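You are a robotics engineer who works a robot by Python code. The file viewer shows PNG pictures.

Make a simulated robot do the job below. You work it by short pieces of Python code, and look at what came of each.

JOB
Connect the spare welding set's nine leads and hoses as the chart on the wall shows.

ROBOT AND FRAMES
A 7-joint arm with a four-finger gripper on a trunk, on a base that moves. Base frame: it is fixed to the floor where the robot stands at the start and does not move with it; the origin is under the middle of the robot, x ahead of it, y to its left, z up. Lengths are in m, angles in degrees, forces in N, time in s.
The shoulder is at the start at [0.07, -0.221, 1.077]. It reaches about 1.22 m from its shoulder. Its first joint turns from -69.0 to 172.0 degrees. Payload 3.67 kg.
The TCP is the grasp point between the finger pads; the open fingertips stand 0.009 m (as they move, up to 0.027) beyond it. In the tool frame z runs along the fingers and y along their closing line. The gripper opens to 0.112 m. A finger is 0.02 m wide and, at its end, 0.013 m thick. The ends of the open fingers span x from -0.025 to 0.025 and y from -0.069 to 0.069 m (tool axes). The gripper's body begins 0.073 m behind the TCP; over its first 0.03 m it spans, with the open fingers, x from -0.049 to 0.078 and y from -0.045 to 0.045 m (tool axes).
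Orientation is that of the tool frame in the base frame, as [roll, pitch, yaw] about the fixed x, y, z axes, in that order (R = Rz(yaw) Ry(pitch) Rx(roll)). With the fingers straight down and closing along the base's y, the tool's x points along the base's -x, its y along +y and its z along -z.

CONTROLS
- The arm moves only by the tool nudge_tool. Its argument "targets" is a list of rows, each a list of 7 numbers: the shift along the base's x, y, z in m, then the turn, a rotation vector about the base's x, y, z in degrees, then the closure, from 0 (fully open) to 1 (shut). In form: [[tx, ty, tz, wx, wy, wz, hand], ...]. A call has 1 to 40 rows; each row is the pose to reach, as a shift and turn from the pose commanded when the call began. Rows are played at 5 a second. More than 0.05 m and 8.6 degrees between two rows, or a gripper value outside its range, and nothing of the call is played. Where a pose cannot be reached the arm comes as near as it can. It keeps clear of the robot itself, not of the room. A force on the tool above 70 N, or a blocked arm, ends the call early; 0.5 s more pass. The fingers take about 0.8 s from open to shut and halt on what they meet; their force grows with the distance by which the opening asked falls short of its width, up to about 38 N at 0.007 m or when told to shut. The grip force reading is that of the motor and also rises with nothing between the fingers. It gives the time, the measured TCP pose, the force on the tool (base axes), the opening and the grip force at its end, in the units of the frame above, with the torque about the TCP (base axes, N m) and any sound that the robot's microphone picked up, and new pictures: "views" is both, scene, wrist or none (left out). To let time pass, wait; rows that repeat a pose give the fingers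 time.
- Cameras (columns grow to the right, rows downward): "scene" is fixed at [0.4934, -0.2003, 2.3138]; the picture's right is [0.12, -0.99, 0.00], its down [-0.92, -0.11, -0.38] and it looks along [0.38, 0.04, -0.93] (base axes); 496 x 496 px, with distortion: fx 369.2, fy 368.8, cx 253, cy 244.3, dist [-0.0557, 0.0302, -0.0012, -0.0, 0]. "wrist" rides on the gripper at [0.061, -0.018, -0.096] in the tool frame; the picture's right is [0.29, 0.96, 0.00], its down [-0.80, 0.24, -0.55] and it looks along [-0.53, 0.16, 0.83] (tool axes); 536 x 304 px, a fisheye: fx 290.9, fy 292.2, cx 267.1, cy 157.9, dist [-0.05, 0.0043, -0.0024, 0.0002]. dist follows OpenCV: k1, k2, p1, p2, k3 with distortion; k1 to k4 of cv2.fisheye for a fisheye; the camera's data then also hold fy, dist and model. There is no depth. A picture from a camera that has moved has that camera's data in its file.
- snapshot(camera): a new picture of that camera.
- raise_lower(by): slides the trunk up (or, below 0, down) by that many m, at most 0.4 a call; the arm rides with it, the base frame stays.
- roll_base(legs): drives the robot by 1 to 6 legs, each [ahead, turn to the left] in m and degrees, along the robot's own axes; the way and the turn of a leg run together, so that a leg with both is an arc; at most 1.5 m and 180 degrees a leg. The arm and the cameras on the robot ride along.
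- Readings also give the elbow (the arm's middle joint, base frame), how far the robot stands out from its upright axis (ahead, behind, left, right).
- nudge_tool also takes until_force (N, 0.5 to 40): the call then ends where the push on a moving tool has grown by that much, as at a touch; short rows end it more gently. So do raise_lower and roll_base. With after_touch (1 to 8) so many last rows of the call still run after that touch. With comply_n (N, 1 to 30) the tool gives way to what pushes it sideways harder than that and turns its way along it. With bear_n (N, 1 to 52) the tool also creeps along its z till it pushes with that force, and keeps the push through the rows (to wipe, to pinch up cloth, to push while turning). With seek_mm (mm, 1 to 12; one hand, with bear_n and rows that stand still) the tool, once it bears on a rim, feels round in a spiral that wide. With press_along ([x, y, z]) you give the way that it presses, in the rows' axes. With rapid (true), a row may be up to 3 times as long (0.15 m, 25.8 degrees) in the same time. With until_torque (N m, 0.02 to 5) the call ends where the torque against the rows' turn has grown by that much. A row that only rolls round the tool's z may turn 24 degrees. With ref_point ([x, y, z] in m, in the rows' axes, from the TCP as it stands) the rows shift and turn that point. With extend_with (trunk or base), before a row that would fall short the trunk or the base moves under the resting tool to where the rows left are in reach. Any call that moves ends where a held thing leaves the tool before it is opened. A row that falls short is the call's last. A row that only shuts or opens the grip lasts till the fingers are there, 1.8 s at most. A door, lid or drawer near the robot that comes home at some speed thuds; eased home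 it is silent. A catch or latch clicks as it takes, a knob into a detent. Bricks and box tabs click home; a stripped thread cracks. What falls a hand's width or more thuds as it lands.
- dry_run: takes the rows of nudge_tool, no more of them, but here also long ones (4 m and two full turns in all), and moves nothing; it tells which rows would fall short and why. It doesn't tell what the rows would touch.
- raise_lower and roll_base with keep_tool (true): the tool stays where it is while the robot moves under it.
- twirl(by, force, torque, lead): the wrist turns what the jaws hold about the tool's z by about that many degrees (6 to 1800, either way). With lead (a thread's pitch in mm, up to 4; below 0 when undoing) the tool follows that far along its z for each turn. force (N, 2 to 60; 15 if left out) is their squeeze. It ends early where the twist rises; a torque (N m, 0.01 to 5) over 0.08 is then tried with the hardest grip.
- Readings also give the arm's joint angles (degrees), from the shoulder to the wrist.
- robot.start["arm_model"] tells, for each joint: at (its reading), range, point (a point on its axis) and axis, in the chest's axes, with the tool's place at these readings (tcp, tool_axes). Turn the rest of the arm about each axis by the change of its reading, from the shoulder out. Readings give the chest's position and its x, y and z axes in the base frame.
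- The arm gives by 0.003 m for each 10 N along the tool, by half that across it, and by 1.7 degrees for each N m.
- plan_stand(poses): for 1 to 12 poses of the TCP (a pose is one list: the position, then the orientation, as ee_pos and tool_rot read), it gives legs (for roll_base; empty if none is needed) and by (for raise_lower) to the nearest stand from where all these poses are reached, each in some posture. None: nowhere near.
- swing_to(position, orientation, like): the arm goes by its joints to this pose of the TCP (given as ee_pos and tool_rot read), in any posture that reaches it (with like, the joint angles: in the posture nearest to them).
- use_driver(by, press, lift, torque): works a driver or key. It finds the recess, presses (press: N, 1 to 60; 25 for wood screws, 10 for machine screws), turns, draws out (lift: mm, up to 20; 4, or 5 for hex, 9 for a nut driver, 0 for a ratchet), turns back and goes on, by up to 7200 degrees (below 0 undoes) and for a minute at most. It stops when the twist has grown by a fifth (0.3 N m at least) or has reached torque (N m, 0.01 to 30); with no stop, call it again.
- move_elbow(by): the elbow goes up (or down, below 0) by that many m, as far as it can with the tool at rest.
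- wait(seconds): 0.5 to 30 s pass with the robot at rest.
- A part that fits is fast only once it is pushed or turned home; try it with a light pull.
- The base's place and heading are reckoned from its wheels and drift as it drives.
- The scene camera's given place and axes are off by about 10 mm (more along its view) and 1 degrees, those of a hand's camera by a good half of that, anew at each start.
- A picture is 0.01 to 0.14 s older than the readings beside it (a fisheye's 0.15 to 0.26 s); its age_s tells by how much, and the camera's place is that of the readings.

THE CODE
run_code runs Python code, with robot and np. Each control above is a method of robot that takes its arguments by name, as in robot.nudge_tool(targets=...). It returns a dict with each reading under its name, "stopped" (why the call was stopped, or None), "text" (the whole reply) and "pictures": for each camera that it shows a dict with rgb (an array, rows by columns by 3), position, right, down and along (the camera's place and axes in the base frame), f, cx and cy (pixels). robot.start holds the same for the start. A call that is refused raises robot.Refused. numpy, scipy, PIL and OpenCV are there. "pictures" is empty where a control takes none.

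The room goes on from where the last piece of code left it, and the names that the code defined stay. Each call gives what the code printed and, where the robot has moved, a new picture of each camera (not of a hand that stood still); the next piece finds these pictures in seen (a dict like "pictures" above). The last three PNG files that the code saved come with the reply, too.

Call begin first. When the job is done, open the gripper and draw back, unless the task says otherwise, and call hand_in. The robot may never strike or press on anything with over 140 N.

Request:
begin()

```text
The code runs in /workdir/runs/start0.
time: 0.0
ee_pos: [0.6298, 0.0871, 1.2326]
tool_rot: [-179.9, 0.0, 180.0]
force: [0.5, 0.7, 0.5]
torque: [-0.01, 0.02, -0.02]
grip_width: 0.112
gripper_force: 0.1
joint angles: [167.4, -8.8, 26.4, 92.9, 2.2, -71.9, 26.9]
elbow: [0.2131, -0.1256, 1.5695]
trunk travel left (down, up): [-0.525, 0.315]
robot x, y, heading: [-0.0004, 0.001, -0.4]
stands out: [0.691, 0.28, 0.3, 0.3]
chest position: [0.0005, -0.0003, 1.0775]
chest axes: [[1.0, 0.0, -0.0001], [0.0, 1.0, 0.0001], [0.0001, -0.0001, 1.0]]
at 0 s; pictures: scene, wrist
```

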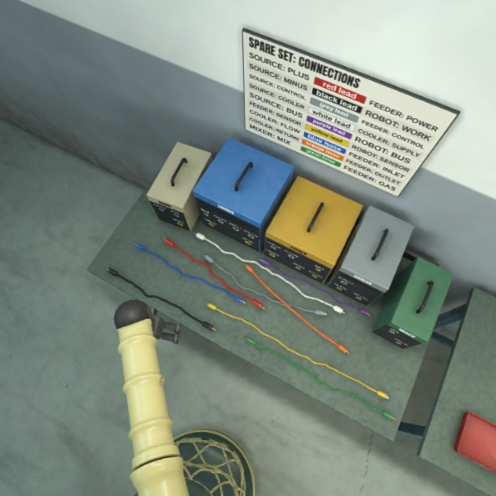

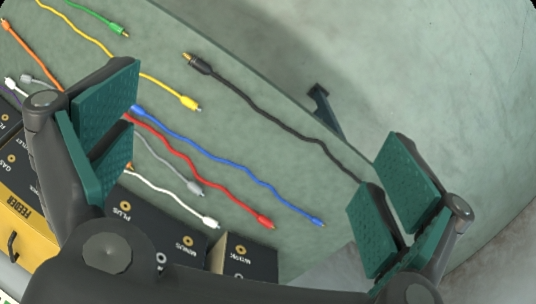

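```python
import numpy as np, cv2, json, time
from PIL import Image
s=robot.start
for k,v in s.items():
    if k!='pictures': print(k, v)
for c,p in s['pictures'].items():
    print(c,{k:v for k,v in p.items() if k!='rgb'})
im=s['pictures']['scene']['rgb']
Image.fromarray(im[10:210,230:480]).resize((1250,1000),Image.LANCZOS).save('a.png')
Image.fromarray(im[130:450,80:470]).resize((1365,1120),Image.LANCZOS).save('b.png')
```

```text
stopped None
text time: 0.0
ee_pos: [0.6298, 0.0871, 1.2326]
tool_rot: [-179.9, 0.0, 180.0]
force: [0.5, 0.7, 0.5]
torque: [-0.01, 0.02, -0.02]
grip_width: 0.112
gripper_force: 0.1
joint angles: [167.4, -8.8, 26.4, 92.9, 2.2, -71.9, 26.9]
elbow: [0.2131, -0.1256, 1.5695]
trunk travel left (down, up): [-0.525, 0.315]
robot x, y, heading: [-0.0004, 0.001, -0.4]
stands out: [0.691, 0.28, 0.3, 0.3]
chest position: [0.0005, -0.0003, 1.0775]
chest axes: [[1.0, 0.0, -0.0001], [0.0, 1.0, 0.0001], [0.0001, -0.0001, 1.0]]
time 0.0
ee_pos [0.6298, 0.0871, 1.2326]
tool_rot [-179.9, 0.0, 180.0]
force [0.5, 0.7, 0.5]
torque [-0.01, 0.02, -0.02]
grip_width 0.112
gripper_force 0.1
joint angles [167.4, -8.8, 26.4, 92.9, 2.2, -71.9, 26.9]
elbow [0.2131, -0.1256, 1.5695]
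trunk travel left (down, up) [-0.525, 0.315]
robot x, y, heading [-0.0004, 0.001, -0.4]
stands out [0.691, 0.28, 0.3, 0.3]
chest position [0.0005, -0.0003, 1.0775]
chest axes [[1.0, 0.0, -0.0001], [0.0, 1.0, 0.0001], [0.0001, -0.0001, 1.0]]
arm_model {'at': [167.37, -8.77, 26.37, 92.94, 2.18, -71.88, 26.94], 'range': [[-66.0, 170.0], [-23.0, 147.0], [-147.0, 147.0], [2.0, 144.0], [-164.0, 164.0], [-115.0, 115.0], [-172.0, 172.0]], 'point': [[0.0699, -0.136, 0.0001], [0.0699, -0.2213, 0.0001], [0.1036, -0.1975, 0.1506], [0.2136, -0.1259, 0.492], [0.3532, -0.0534, 0.479], [0.6298, 0.0871, 0.3774], [0.6298, 0.0871, 0.3224]], 'axis': [[0.0, -1.0, 0.0001], [0.9758, 0.0, -0.2186], [0.216, 0.1526, 0.9644], [-0.4633, 0.8854, -0.0364], [0.8473, 0.4306, -0.311], [0.4531, -0.8915, 0.0002], [0.0001, -0.0001, -1.0]], 'slides': [False, False, False, False, False, False, False], 'tcp': [0.6298, 0.0871, 0.1559], 'tool_axes': [[-1.0, 0.0, -0.0001], [0.0, 1.0, -0.0001], [0.0001, -0.0001, -1.0]]}
scene {'position': array([ 0.4934, -0.2003,  2.3138]), 'right': array([ 0.1163, -0.9932,  0.    ]), 'down': array([-0.9194, -0.1077, -0.3784]), 'along': array([ 0.3758,  0.044 , -0.9257]), 'f': 369.2, 'cx': 253.0, 'cy': 244.3, 'fy': 368.8, 'dist': array([-0.0557,  0.0302, -0.0012, -0.    ,  0.    ]), 'model': 'radial', 'age_s': 0.097}
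wrist {'position': array([0.5701, 0.0686, 1.3297]), 'right': array([-2.871e-01,  9.579e-01, -3.000e-04]), 'down': array([0.7977, 0.2394, 0.5535]), 'along': array([ 0.5303,  0.1586, -0.8329]), 'f': 290.9, 'cx': 267.1, 'cy': 157.9, 'fy': 292.2, 'dist': array([-0.05  ,  0.0043, -0.0024,  0.0002]), 'model': 'fisheye', 'age_s': 0.222}
at 0 s; pictures: a.png, b.png
```

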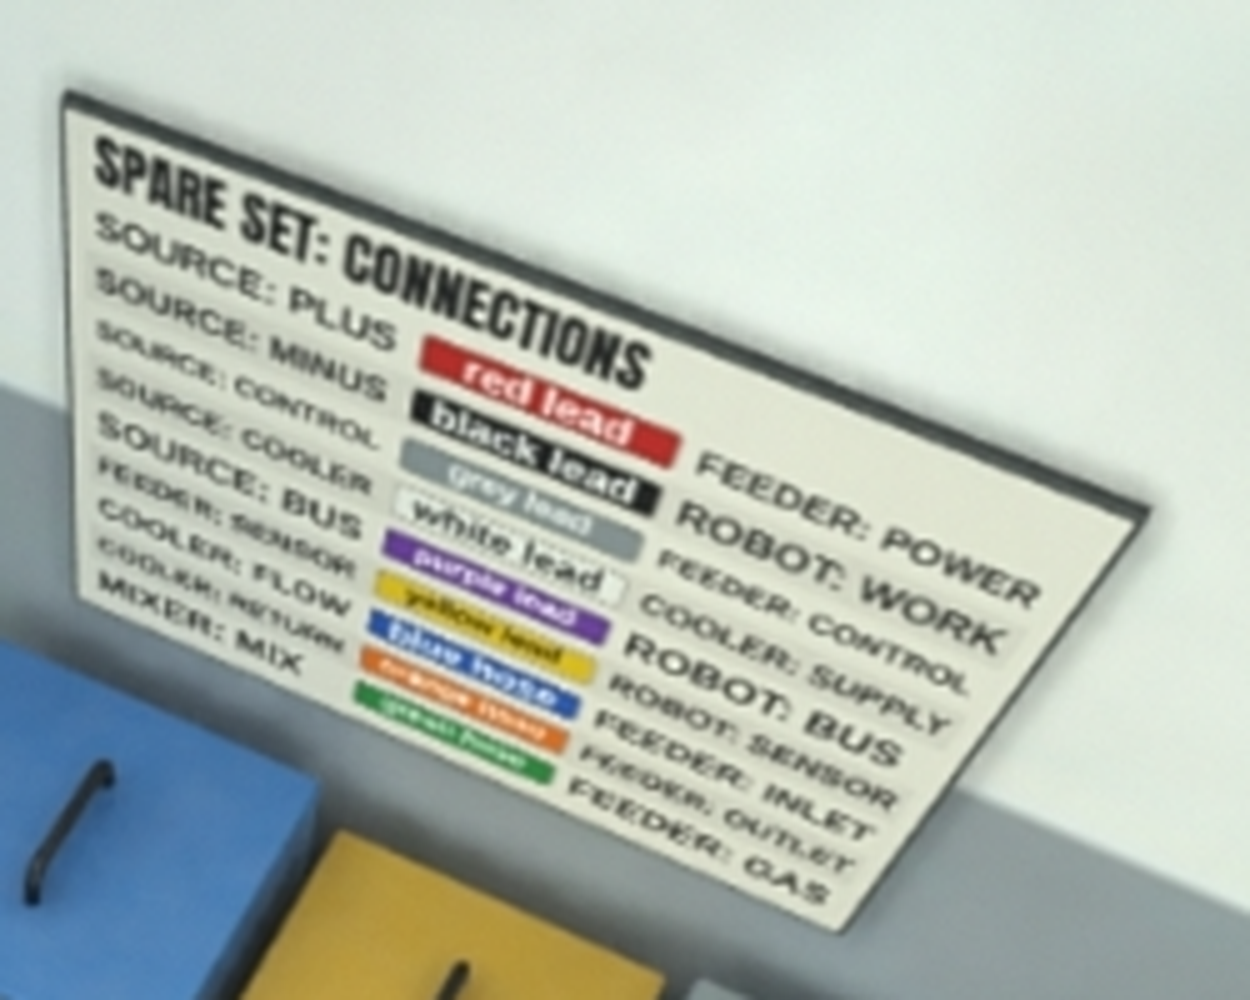

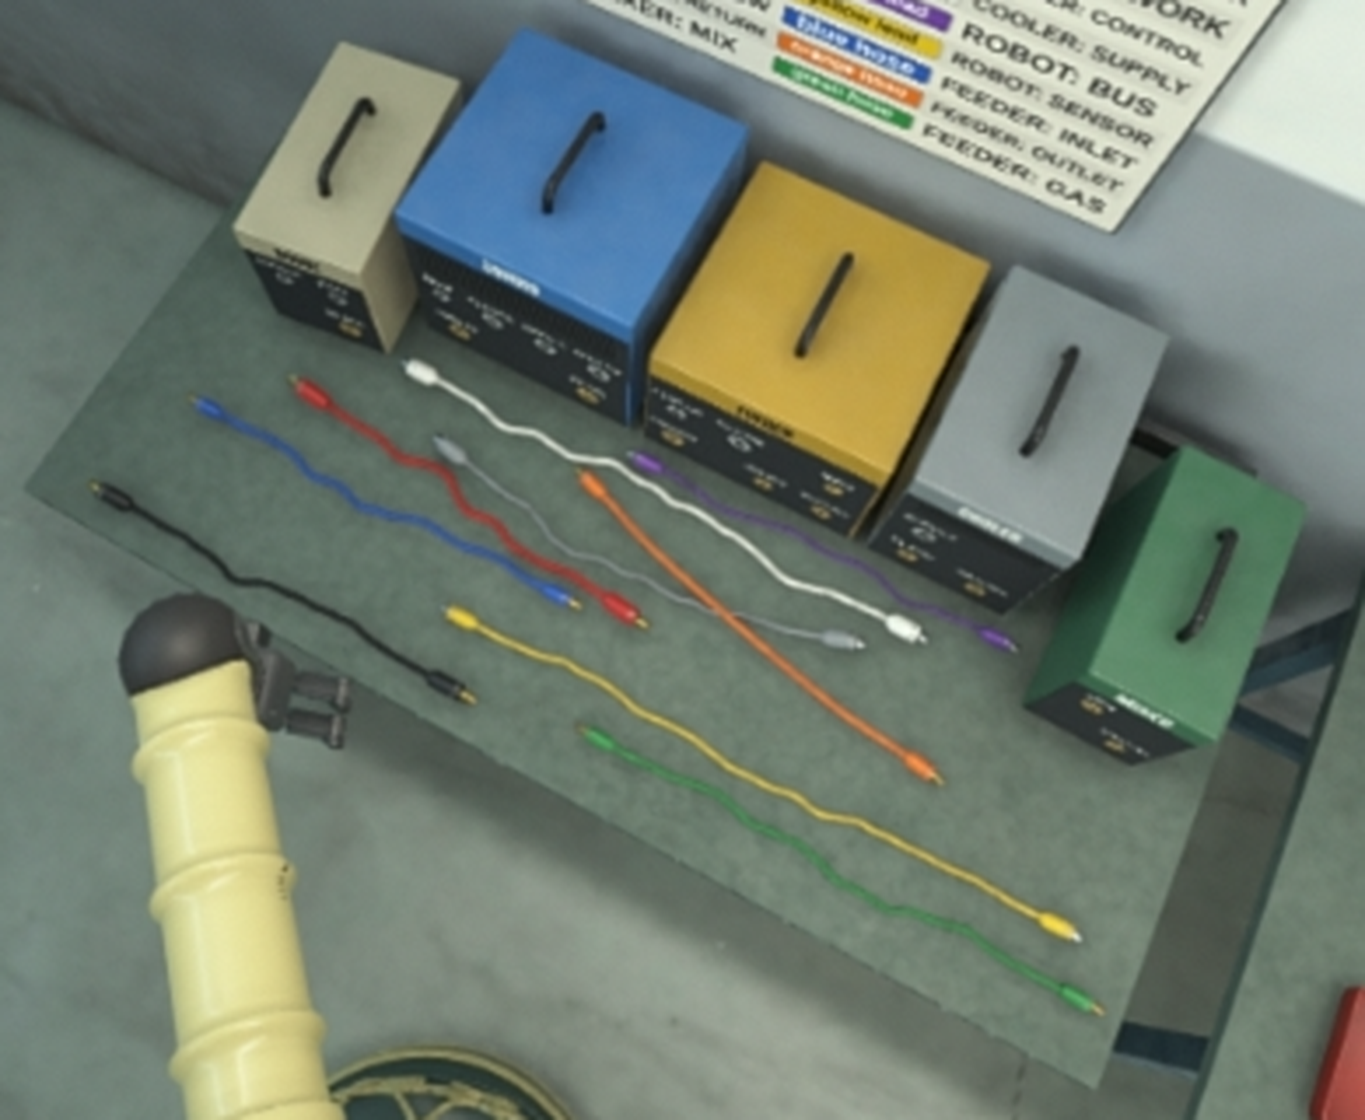

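```python
from scipy.spatial.transform import Rotation as Rot
np.set_printoptions(precision=4,suppress=True,linewidth=150)
def camR(p): return np.array([p['right'],p['down'],p['along']]).T
def Kmat(p): return np.array([[p['f'],0,p['cx']],[0,p.get('fy',p['f']),p['cy']],[0,0,1.]])
def rays(p,uv):
    uv=np.array(uv,float).reshape(-1,1,2)
    if p['model']=='fisheye': n=cv2.fisheye.undistortPoints(uv,Kmat(p),np.array(p['dist'],float))
    else: n=cv2.undistortPoints(uv,Kmat(p),np.array(p['dist'],float))
    n=n.reshape(-1,2); d=np.c_[n,np.ones(len(n))]@camR(p).T
    return d/np.linalg.norm(d,axis=1)[:,None]
def proj(p,X):
    X=np.array(X,float).reshape(-1,3); c=(X-p['position'])@camR(p)
    if p['model']=='fisheye':
        r=np.hypot(c[:,0],c[:,1]); th=np.arctan2(r,c[:,2]); k=p['dist']
        td=th*(1+k[0]*th**2+k[1]*th**4+k[2]*th**6+k[3]*th**8)
        s=td/np.maximum(r,1e-12)
        return np.c_[p['f']*c[:,0]*s+p['cx'],p['fy']*c[:,1]*s+p['cy']]
    return cv2.projectPoints(c,np.zeros(3),np.zeros(3),Kmat(p),np.array(p['dist'],float))[0].reshape(-1,2)
def onz(p,uv,z):
    d=rays(p,uv); return p['position']+d*((z-p['position'][2])/d[:,2])[:,None]
def tri(obs):
    A=np.zeros((3,3));b=np.zeros(3)
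    L=[]
    for p,uv in obs:
        d=rays(p,uv)[0];M=np.eye(3)-np.outer(d,d);A+=M;b+=M@p['position'];L.append((M,p['position']))
    X=np.linalg.solve(A,b)
    return X,[float(np.linalg.norm(M@(X-o))) for M,o in L]
S0=s['pictures']['scene'];W0=s['pictures']['wrist']
for n,a,b in [('blk',(215.5,329),(184,54)),('yel',(207.5,304),(200,109)),('grn',(246,339),(129,36)),('blu',(135,243.5),(326,226)),('red',(163.5,238),(275,229)),('wht',(195.5,234),(221,227))]:
    print(n,tri([(S0,a),(W0,b)]))
```

```text
blk (array([ 0.7064, -0.0306,  0.8782]), [0.0024047907593181886, 0.002404790759318095])
yel (array([0.8016, 0.0158, 0.8686]), [0.003315940327619067, 0.003315940327618943])
grn (array([ 0.6931, -0.1488,  0.8519]), [0.004906523133468989, 0.004906523133469125])
blu (array([1.0398, 0.3734, 0.8337]), [0.007765444958217786, 0.007765444958217898])
red (array([1.0722, 0.2483, 0.8477]), [0.009332734980608283, 0.00933273498060833])
wht (array([1.105 , 0.1164, 0.8492]), [0.006434065885218891, 0.006434065885218993])
at 0 s; pictures: none, as the robot has not moved
```

```python
def b2s(u,v): return (80+u/3.5-0.357,130+v/3.5-0.357)
for n,uv in dict(tl=(25,492),tr=(1097,1087),tbr=(1260,470),rob_l=(275,312),rob_r=(388,350),src_l=(428,335),src_r=(632,424),fd_l=(645,437),fd_r=(855,535),co_l=(870,547),co_r=(1005,612),mx_l=(1027,708),mx_r=(1130,765)).items():
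    print(n,onz(S0,b2s(*uv),0.85))
Image.fromarray(W0['rgb']).resize((1608,912),Image.LANCZOS).save('a.png')
Image.fromarray(S0['rgb']).resize((1240,1240),Image.LANCZOS).save('b.png')
```

```text
tl [[0.8888 0.5499 0.85  ]]
tr [[ 0.3923 -0.7167  0.85  ]]
tbr [[ 1.0898 -0.9281  0.85  ]]
rob_l [[1.16 0.3  0.85]]
rob_r [[1.1245 0.148  0.85  ]]
src_l [[1.1507 0.1019 0.85  ]]
src_r [[ 1.0616 -0.1647  0.85  ]]
fd_l [[ 1.0466 -0.1821  0.85  ]]
fd_r [[ 0.9525 -0.4408  0.85  ]]
co_l [[ 0.9398 -0.459   0.85  ]]
co_r [[ 0.8796 -0.618   0.85  ]]
mx_l [[ 0.7718 -0.6435  0.85  ]]
mx_r [[ 0.7211 -0.7584  0.85  ]]
at 0 s; pictures: a.png, b.png
```

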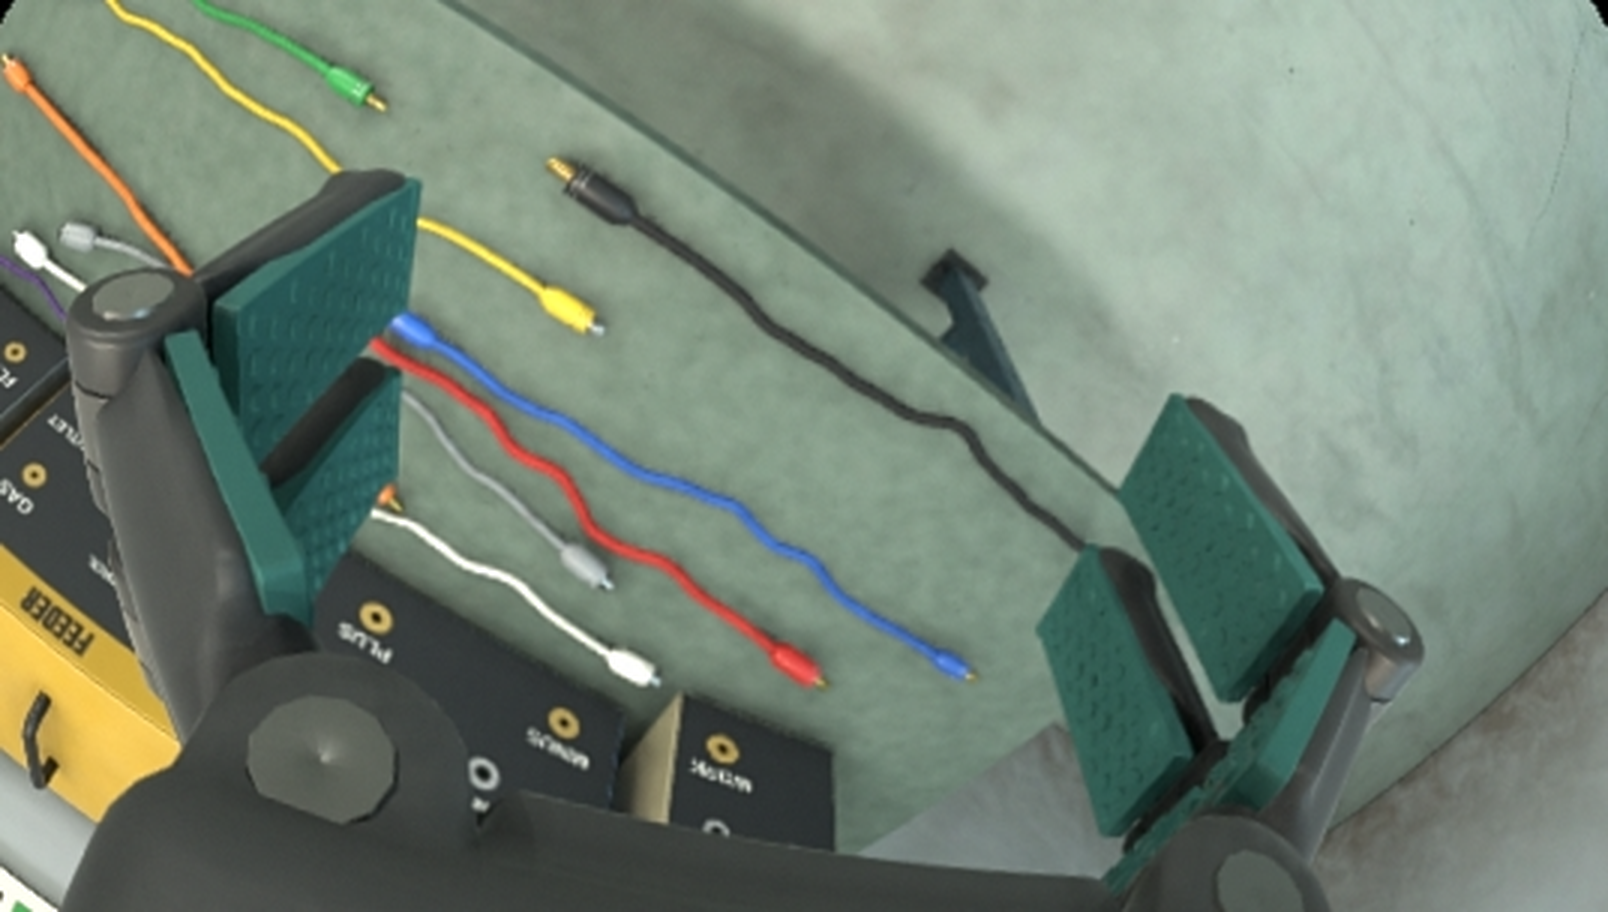

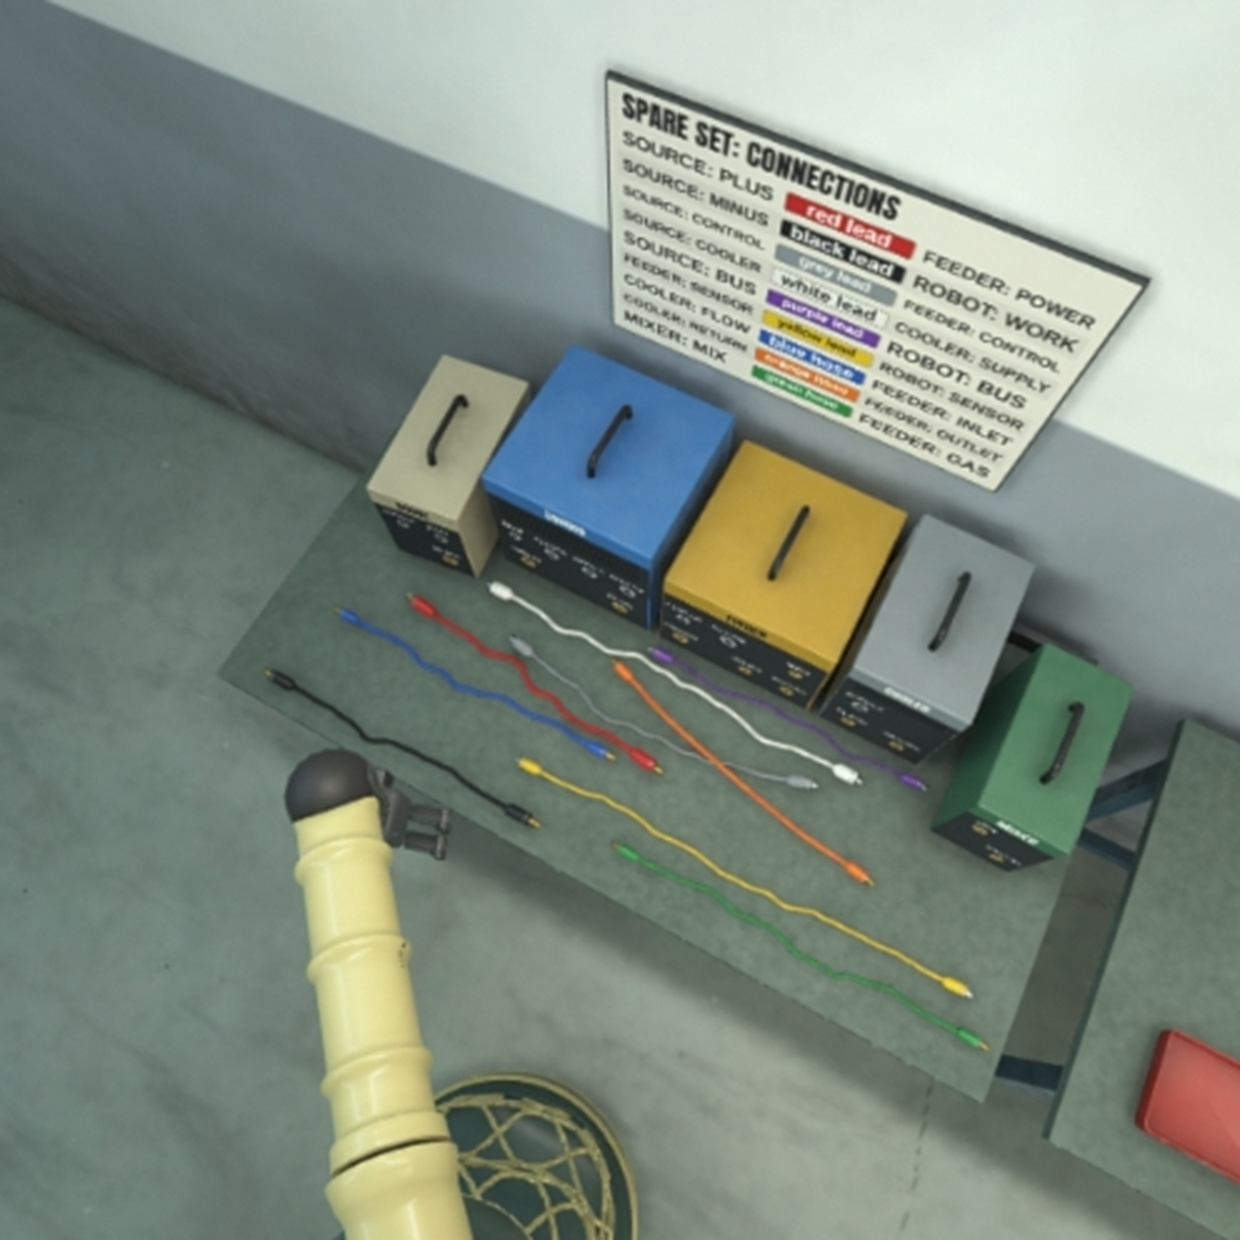

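```python
from scipy.optimize import least_squares
AM=s['arm_model']; q0=np.array(AM['at']); QR=np.array(AM['range']); AP=np.array(AM['point']); AX=np.array(AM['axis']); AX/=np.linalg.norm(AX,axis=1)[:,None]
T0p=np.array(AM['tcp']); T0R=np.array(AM['tool_axes']).T
def rv(a,th):
    K=np.array([[0,-a[2],a[1]],[a[2],0,-a[0]],[-a[1],a[0],0]]); return np.eye(3)+np.sin(th)*K+(1-np.cos(th))*K@K
def fk(q,full=False):
    R=np.eye(3);t=np.zeros(3);pts=[]
    for i in range(7):
        pts.append(R@AP[i]+t)
        Ri=rv(AX[i],np.radians(q[i]-q0[i])); ti=AP[i]-Ri@AP[i]
        t=R@ti+t;R=R@Ri
    if full: return R@T0p+t,R@T0R,np.array(pts)
    return R@T0p+t,R@T0R
def rpy2R(r): return Rot.from_euler('xyz',r,degrees=True).as_matrix()
def R2rpy(R): return Rot.from_matrix(R).as_euler('xyz',degrees=True)
def ik(p,R,qi,w=0.002):
    qi=np.clip(qi,QR[:,0]+0.5,QR[:,1]-0.5)
    def f(q):
        a,B=fk(q); return np.r_[(a-p)*10,Rot.from_matrix(B@R.T).as_rotvec()*2,w*np.radians(q-qi)]
    r=least_squares(f,qi,bounds=(QR[:,0],QR[:,1]),x_scale=30)
    return r.x,np.linalg.norm(r.fun[:6])
print(np.linalg.norm(AP[3]-AP[1]),np.linalg.norm(AP[5]-AP[3]),np.linalg.norm(T0p-AP[5]))
print(fk(np.zeros(7),True))
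HD=np.radians(-21.4)
U=np.array([np.cos(HD),np.sin(HD),0]);V=np.array([-np.sin(HD),np.cos(HD),0]);Z=np.array([0,0,1.])
def uvz(u,v,z): return u*U+v*V+z*Z
def touv(X): X=np.array(X); return np.stack([X@U,X@V,X@Z],-1)
def toolR(yaw,tilt,camfront=True):
    # yaw: heading (deg, table frame, 0 = toward boxes, + = left); tilt from straight down toward that heading
    a=np.radians(yaw);t=np.radians(tilt); f=np.cos(a)*U+np.sin(a)*V
    z=np.sin(t)*f-np.cos(t)*Z; x=np.cos(t)*f+np.sin(t)*Z
    if not camfront: x=-x
    return np.array([x,np.cross(z,x),z]).T
PL=dict(blkL=(112,496),blkR=(448,685),bluL=(209,408),bluR=(557,596),redL=(313,393),redR=(622,608),gryL=(452,450),gryR=(840,640),whtL=(421,373),whtR=(905,629),purL=(648,464),purR=(995,638),orgL=(593,485),orgR=(920,766),yelL=(463,617),yelR=(1058,926),grnL=(600,739),grnR=(1077,997))
PL0={k:touv(onz(S0,b2s(*v),0.86)[0]) for k,v in PL.items()}
for k,v in PL0.items(): print(k,v)
```

```text
0.5212642899719873 0.4813778141958767 0.2215
(array([ 0.07  , -0.2214, -1.2214]), array([[-1.    ,  0.0001,  0.0002],
       [ 0.0001,  1.    ,  0.0001],
       [-0.0002,  0.0001, -1.    ]]), array([[ 0.0699, -0.136 ,  0.0001],
       [ 0.0699, -0.2213,  0.0001],
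       [ 0.0699, -0.2213, -0.1559],
       [ 0.0334, -0.2213, -0.5199],
       [ 0.07  , -0.2213, -0.6734],
       [ 0.07  , -0.2214, -0.9999],
       [ 0.07  , -0.2214, -1.0549]]))
blkL [0.6721 0.7348 0.86  ]
blkR [0.67   0.2683 0.86  ]
bluL [0.8206 0.6967 0.86  ]
bluR [0.8168 0.2099 0.86  ]
redL [0.8974 0.595  0.86  ]
redR [0.8395 0.1376 0.86  ]
gryL [0.9138 0.4071 0.86  ]
gryR [ 0.9228 -0.0981  0.86  ]
whtL [0.9825 0.4921 0.86  ]
whtR [ 0.969  -0.1585  0.86  ]
purL [1.0086 0.1918 0.86  ]
purR [ 1.0075 -0.2538  0.86  ]
orgL [0.9545 0.2371 0.86  ]
orgR [ 0.8365 -0.2339  0.86  ]
yelL [0.7448 0.2926 0.86  ]
yelR [ 0.752  -0.4292  0.86  ]
grnL [0.698  0.0902 0.86  ]
grnR [ 0.6962 -0.472   0.86  ]
at 0 s; pictures: none, as the robot has not moved
```

```python
def chest(bu,bv,bz,hd):
    a=HD+np.radians(hd); C=np.array([[np.cos(a),-np.sin(a),0],[np.sin(a),np.cos(a),0],[0,0,1]]); return uvz(bu,bv,bz),C
rng=np.random.default_rng(0)
def best_ik(p,R,ch,n=10):
    c,C=ch; out=[]
    for i in range(n):
        qi=rng.uniform(QR[:,0],QR[:,1]); qi[0]=rng.uniform(0,160); qi[1]=rng.uniform(0,90)
        def f(q):
            a,B,pts=fk(q,True); m=(q-QR.mean(1))/(QR[:,1]-QR[:,0])*2
            ez=(C@pts[3]+c)[2]
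            return np.r_[(a-C.T@(p-c))*10,Rot.from_matrix(B@(C.T@R).T).as_rotvec()*2,0.01*m**3,max(0,1.1-ez)]
        r=least_squares(f,qi,bounds=(QR[:,0],QR[:,1]),x_scale=30,max_nfev=60)
        if np.linalg.norm(r.fun[:6])<0.01: out.append((np.min(np.minimum(r.x-QR[:,0],QR[:,1]-r.x)),r.x))
    out.sort(key=lambda t:-t[0]); return out
t0=time.time()
for bz in (1.3,):
  ch=chest(0.2,0.34,bz,0)
  for cf,tilt in ((True,50),(False,25)):
    print('---',bz,cf,tilt)
    for nm,p,yaw in [('insL',(1.03,0.66,0.92),0),('insM',(1.03,0.1,0.92),0),('insR',(0.93,-0.4,0.92),0)]+[(k,PL0[k],90 if k[-1]=='L' else -90) for k in ('blkL','blkR','grnL','grnR','purL','whtL','purR')]:
        o=best_ik(uvz(*p),toolR(yaw,tilt,cf),ch,5)
        print(nm,[(round(m),np.round(q).astype(int).tolist()) for m,q in o[:2]])
print(time.time()-t0)
```

```text
--- 1.3 True 50
insL [(18, [76, -5, 79, 76, 28, 77, 95]), (18, [76, -5, 79, 76, 28, 77, 95])]
insM [(34, [79, 53, 76, 110, 22, 55, 86]), (34, [92, 49, 58, 110, 21, 52, 98])]
insR [(52, [118, 85, 32, 91, 72, 10, 23]), (46, [117, 30, -33, 91, 118, -49, 38])]
blkL [(26, [76, 3, 68, 105, 40, 27, 38]), (25, [80, 2, 64, 105, 36, 24, 46])]
blkR [(23, [100, 0, 42, 116, -84, -89, 18]), (21, [102, -2, 39, 116, -82, -86, 18])]
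grnL [(23, [117, 55, 11, 121, 13, -22, 38]), (13, [118, 48, 5, 121, -147, 26, -159])]
grnR [(35, [117, 33, -25, 105, -129, -38, -1]), (34, [91, 88, 53, 105, 33, 81, 128])]
purL [(62, [82, 44, 67, 82, -31, -42, 89]), (58, [98, 35, 39, 82, 5, -39, 65])]
whtL [(38, [93, 15, 48, 83, 2, -21, 81]), (38, [94, 15, 47, 83, 4, -21, 79])]
purR [(40, [107, 17, -1, 79, -85, -51, -36]), (27, [87, 48, 59, 79, 53, 88, 133])]
--- 1.3 False 25
insL [(14, [89, -9, 69, 66, -109, -65, 84]), (13, [92, -10, 64, 66, 76, 62, -95])]
insM [(43, [88, 48, 72, 101, 61, 59, -116]), (43, [90, 48, 69, 101, -118, -57, 65])]
insR [(43, [127, 41, -19, 85, 39, -18, -80]), (42, [128, 43, -17, 85, 31, -17, -74])]
blkL [(20, [77, -3, 74, 100, -114, -54, 20]), (20, [77, -3, 74, 100, -114, -53, 20])]
blkR [(19, [104, 12, 43, 125, 85, 70, 18]), (19, [104, 12, 43, 125, 85, 70, 18])]
grnL [(16, [113, 60, 27, 128, 90, 28, 143]), (16, [123, 41, 7, 128, 116, 6, 126])]
grnR [(44, [122, 33, -34, 100, 82, 4, -35]), (39, [131, 45, -27, 100, 81, 20, -46])]
purL [(57, [94, 37, 55, 87, -58, -42, -60]), (57, [79, 42, 79, 87, -76, -55, -53])]
whtL [(39, [85, 16, 69, 82, -78, -45, -31]), (38, [89, 15, 63, 82, -72, -41, -32])]
purR [(57, [111, 34, 12, 78, 105, 46, -58]), (53, [103, 47, 37, 78, 85, 62, -56])]
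8.952060461044312
at 0 s; pictures: none, as the robot has not moved
```

```python
LAST={}
def upd(r,show=False):
    global LAST
    LAST=r
    if show: print(r['text'])
    return r
upd(robot.raise_lower(by=0.2))
d=np.hypot(0.15,0.40); a=np.degrees(np.arctan2(0.40,0.15))
r=upd(robot.roll_base(legs=[[0,a-21.4],[d,0],[0,10-a]]),True)
print(r.keys())
```

```text
time: 10.5
ee_pos: [0.9236, 0.2777, 1.433]
tool_rot: [-179.9, 0.0, 169.1]
force: [0.0, 0.2, 0.3]
torque: [-0.02, 0.0, 0.0]
grip_width: 0.112
gripper_force: 0.0
joint angles: [167.4, -8.7, 26.3, 92.7, 2.2, -72.1, 26.9]
elbow: [0.476, 0.1435, 1.7654]
trunk travel left (down, up): [-0.723, 0.117]
robot x, y, heading: [0.2912, 0.3108, -11.0]
stands out: [0.691, 0.28, 0.3, 0.3]
chest position: [0.2888, 0.3114, 1.2746]
chest axes: [[0.982, -0.1889, -0.0002], [0.1889, 0.982, -0.0001], [0.0002, 0.0, 1.0]]
dict_keys(['stopped', 'text', 'time', 'ee_pos', 'tool_rot', 'force', 'torque', 'grip_width', 'gripper_force', 'joint angles', 'elbow', 'trunk travel left (down, up)', 'robot x, y, heading', 'stands out', 'chest position', 'chest axes', 'pictures'])
at 11 s; pictures: scene, wrist
```

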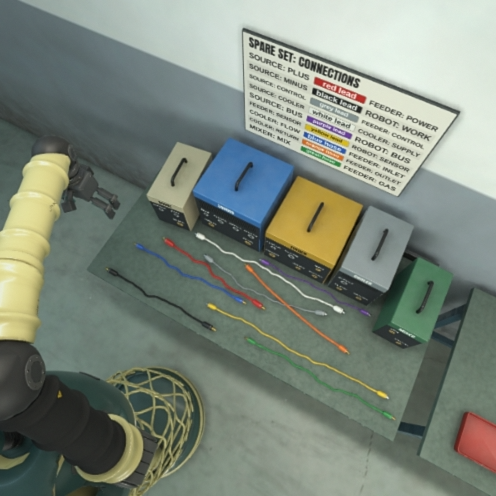

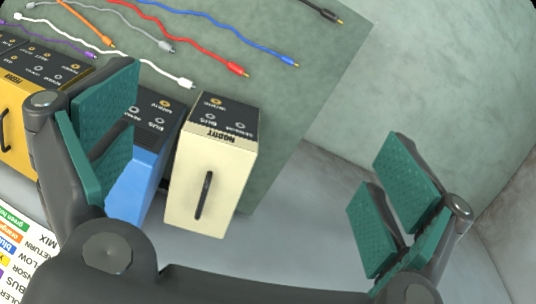

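```python
def pose(r=None):
    r=r or LAST; return np.array(r['ee_pos']),rpy2R(r['tool_rot'])
def curchest(): return np.array(LAST['chest position']),np.array(LAST['chest axes']).T
GRIP=0.0
def mkrows(p0,R0,way,grip,step=0.04,astep=7.0):
    rows=[];pa,Ra=p0,R0
    for pb,Rb in way:
        w=Rot.from_matrix(Rb@Ra.T).as_rotvec()
        n=int(max(1,np.ceil(np.linalg.norm(pb-pa)/step),np.ceil(np.degrees(np.linalg.norm(w))/astep)))
        for i in range(1,n+1):
            p=pa+(pb-pa)*i/n;R=Rot.from_rotvec(w*i/n).as_matrix()@Ra
            rows.append([*(p-p0),*Rot.from_matrix(R@R0.T).as_rotvec(degrees=True),grip])
        pa,Ra=pb,Rb
    return [[float(x) for x in r] for r in rows]
def brief(r=None):
    r=r or LAST;p,R=pose(r)
    print('t',r['time'],'uvz',touv(p),'F',touv(r['force']).round(1),'T',touv(r['torque']).round(2),'w',r['grip_width'],r['gripper_force'],'q',r['joint angles'],'stop',r['stopped'], ('SOUND '+str(r['sound'])) if 'sound' in r else '')
def go(way,step=0.04,astep=7.0,hold=0,quiet=False,**kw):
    if isinstance(way,tuple): way=[way]
    p0,R0=pose(); way=[(np.array(p,float),R0 if R is None else R) for p,R in way]
    rows=mkrows(p0,R0,way,GRIP,step,astep); rows+= [rows[-1]]*hold
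    assert len(rows)<=40,len(rows)
    r=upd(robot.nudge_tool(targets=rows,**kw))
    if not quiet or r['stopped']: brief()
    return r
def dry(way,step=0.04,astep=7.0):
    if isinstance(way,tuple): way=[way]
    p0,R0=pose(); r=robot.dry_run(targets=mkrows(p0,R0,way,GRIP,step,astep)); print(r['text']); return r
def swing(p,R,like=None):
    kw={} if like is None else dict(like=[float(x) for x in like])
    r=upd(robot.swing_to(position=[float(x) for x in p],orientation=[float(x) for x in R2rpy(R)],**kw)); brief(); return r
PICS={}
def snap(name=None,cam='wrist'):
    r=robot.snapshot(camera=cam); p=r['pictures'][cam]; p['tool']=pose()
    if name: PICS[name]=p
    return p
def show(p,fn='a.png',sc=3,box=None,rot=False):
    im=p['rgb'] if isinstance(p,dict) else p
    if box: im=im[box[1]:box[3],box[0]:box[2]]
    if rot: im=im[::-1,::-1]
    Image.fromarray(np.ascontiguousarray(im)).resize((int(im.shape[1]*sc),int(im.shape[0]*sc)),Image.BICUBIC).save(fn)
print(curchest())
o=best_ik(uvz(0.72,0.3,1.32),toolR(0,70),curchest(),12)
for m,q in o: print(round(m),q.round())
```

```text
(array([0.2888, 0.3114, 1.2746]), array([[ 0.982 ,  0.1889,  0.0002],
       [-0.1889,  0.982 ,  0.    ],
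       [-0.0002, -0.0001,  1.    ]]))
at 11 s; pictures: none, as the robot has not moved
```

```python
c,C=curchest();a,B=fk(np.array(LAST['joint angles']));print(C@a+c,LAST['ee_pos'],R2rpy(C@B))
for P in [(0.72,0.3,1.32),(0.8,0.3,1.3),(0.85,0.3,1.25),(0.85,0.1,1.25)]:
  o=best_ik(uvz(*P),toolR(0,60),curchest(),12)
  print(P,[(round(m),q.round().tolist()) for m,q in o[:3]])
```

```text
[0.9244 0.2773 1.433 ] [0.9236, 0.2777, 1.433] [179.928    0.0428 169.0712]
(0.72, 0.3, 1.32) []
(0.8, 0.3, 1.3) [(1, [130.0, 57.0, 69.0, 143.0, 53.0, 87.0, 97.0]), (1, [158.0, 44.0, 38.0, 143.0, 55.0, 68.0, 111.0]), (1, [-42.0, 125.0, -120.0, 143.0, 54.0, 83.0, 100.0])]
(0.85, 0.3, 1.25) [(5, [124.0, 57.0, 65.0, 139.0, 45.0, 83.0, 98.0]), (5, [127.0, 56.0, 62.0, 139.0, 45.0, 81.0, 99.0]), (5, [159.0, 30.0, 23.0, 139.0, 45.0, 55.0, 127.0])]
(0.85, 0.1, 1.25) [(4, [114.0, 88.0, 79.0, 140.0, 46.0, 71.0, 69.0]), (4, [114.0, 88.0, 79.0, 140.0, 46.0, 71.0, 69.0]), (4, [158.0, -13.0, -33.0, 140.0, -38.0, 45.0, -140.0])]
at 11 s; pictures: none, as the robot has not moved
```

```python
P=uvz(0.9,0.45,1.3)
o=best_ik(P,toolR(0,55),curchest(),12)
print([(round(m),q.round().tolist()) for m,q in o[:6]])
c,C=curchest()
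q,e=ik(C.T@(P-c),C.T@toolR(0,55),np.array([120,40,60,125,45,70,100.]));print(q,e)
swing(P,toolR(0,55),q)
p=snap();show(p,'a.png',2)
```

```text
[(21, [123.0, 37.0, 72.0, 123.0, 58.0, 83.0, 99.0]), (21, [130.0, 35.0, 64.0, 123.0, 61.0, 78.0, 102.0]), (21, [144.0, 27.0, 48.0, 123.0, 65.0, 64.0, 109.0]), (21, [135.0, 33.0, 58.0, 123.0, -117.0, -73.0, -75.0]), (19, [151.0, 20.0, 39.0, 123.0, -112.0, -55.0, -66.0]), (12, [158.0, 10.0, 30.0, 123.0, -110.0, -43.0, -60.0])]
[127.9678  35.7331  66.4708 122.6801  59.9828  79.5504 100.9808] 9.134892617998738e-07
t 15.6 uvz [0.9001 0.4505 1.2991] F [0.4 0.1 0.1] T [ 0.    0.02 -0.01] w 0.112 0.1 q [128.8, 35.5, 65.5, 122.7, 60.3, 78.9, 101.3] stop None
at 16 s; pictures: scene, wrist, a.png
```

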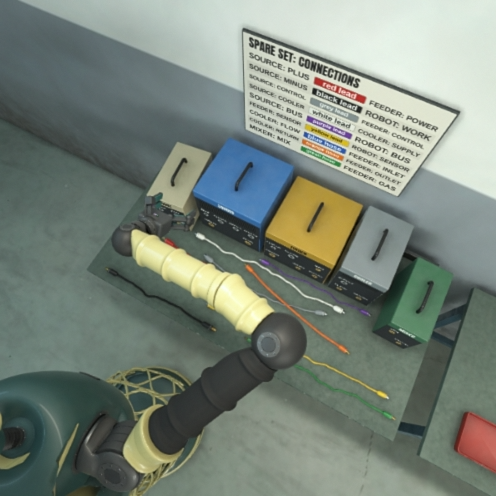

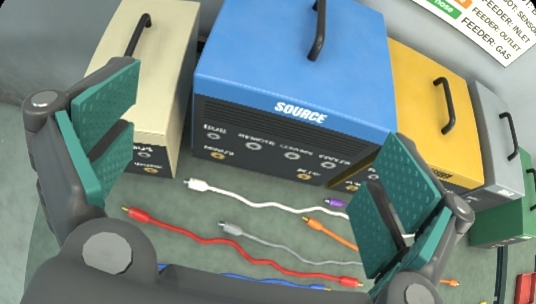

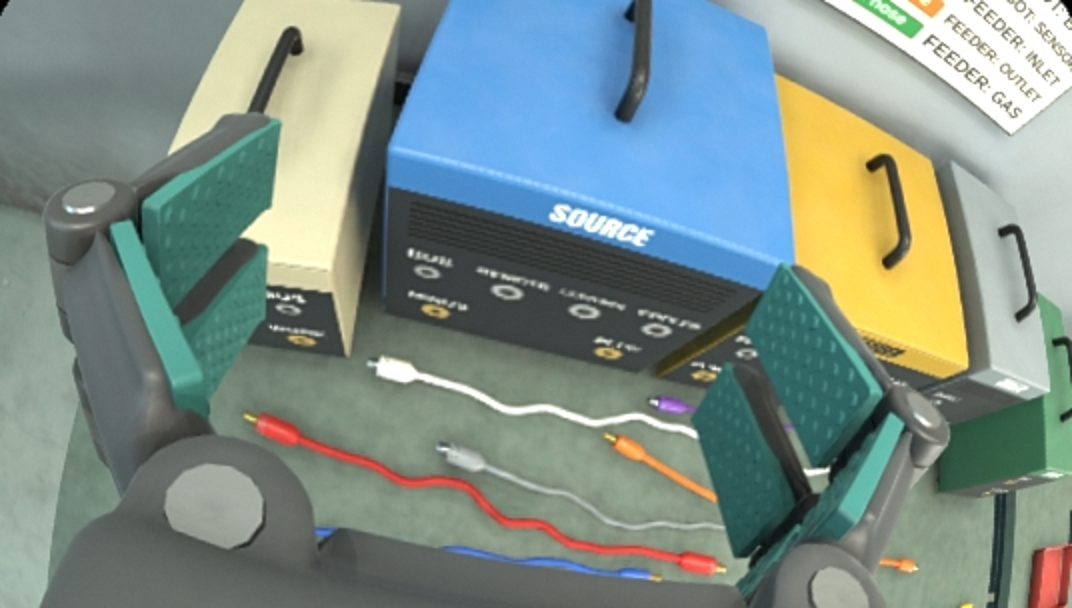

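```python
PICS['h0']=p
dry((uvz(1.0,0.2,1.42),toolR(-10,112)))
go((uvz(1.0,0.2,1.42),toolR(-10,112)))
p=snap('chart');show(p,'a.png',3)
```

```text
every row is in reach
t 18.0 uvz [1.     0.2019 1.4204] F [-0.7 -0.8  0.6] T [ 0.03 -0.01  0.01] w 0.112 0.0 q [132.5, 56.2, 46.8, 123.5, -9.2, 84.7, 110.6] stop None
at 18 s; pictures: scene, wrist, a.png
```

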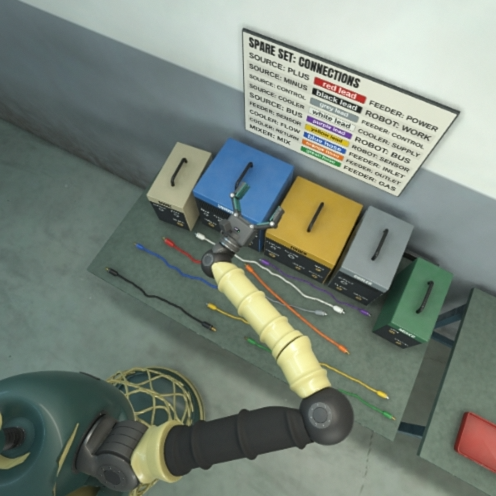

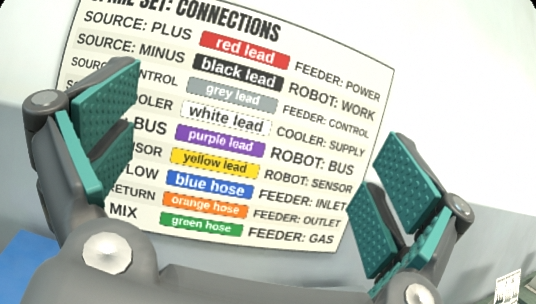

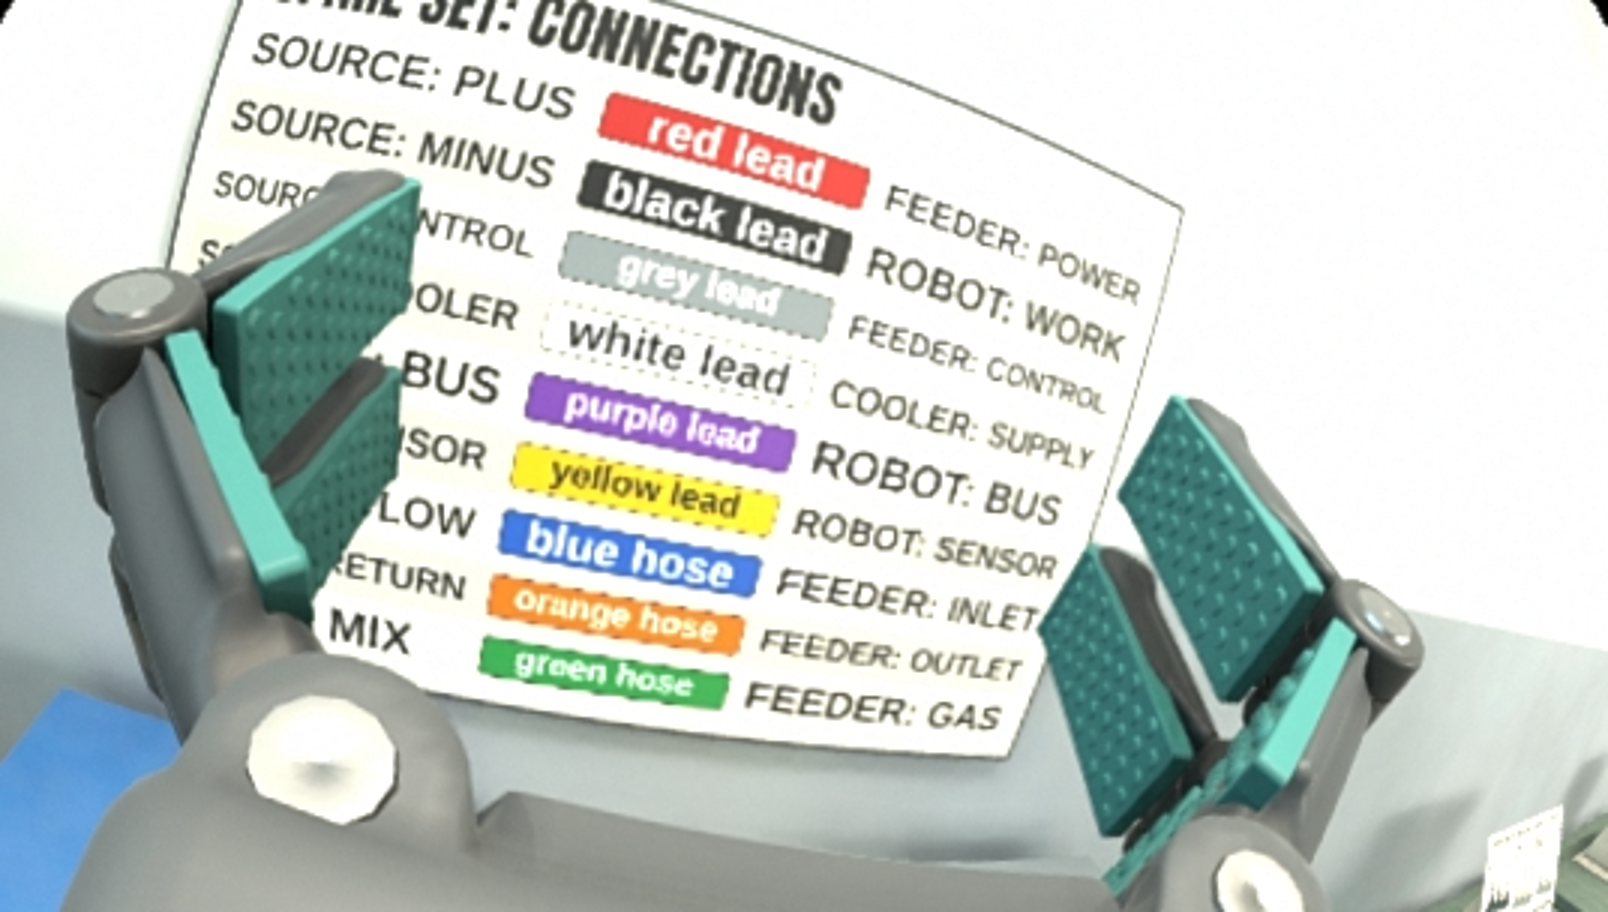

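```python
go([(uvz(0.92,0.37,1.2),toolR(0,85)),(uvz(0.93,0.37,1.02),toolR(0,85))])
p=snap('src1');show(p,'a.png',3)
dry((uvz(0.93,0.62,1.02),toolR(0,85)))
go((uvz(0.93,0.62,1.02),toolR(0,85)))
p=snap('rob1');show(p,'b.png',3)
```

```text
t 21.2 uvz [0.9282 0.3664 1.0192] F [-0.7 -0.2 -0.3] T [0.02 0.01 0.01] w 0.112 0.1 q [101.0, 36.3, 44.9, 124.3, -5.7, 95.3, 127.5] stop None 
every row is in reach
t 23.0 uvz [0.9329 0.6211 1.0223] F [-0.2  0.1 -0.4] T [0.   0.02 0.02] w 0.112 0.0 q [94.6, 11.1, 58.1, 106.0, 8.0, 100.3, 122.8] stop None
at 23 s; pictures: scene, wrist, a.png, b.png
```

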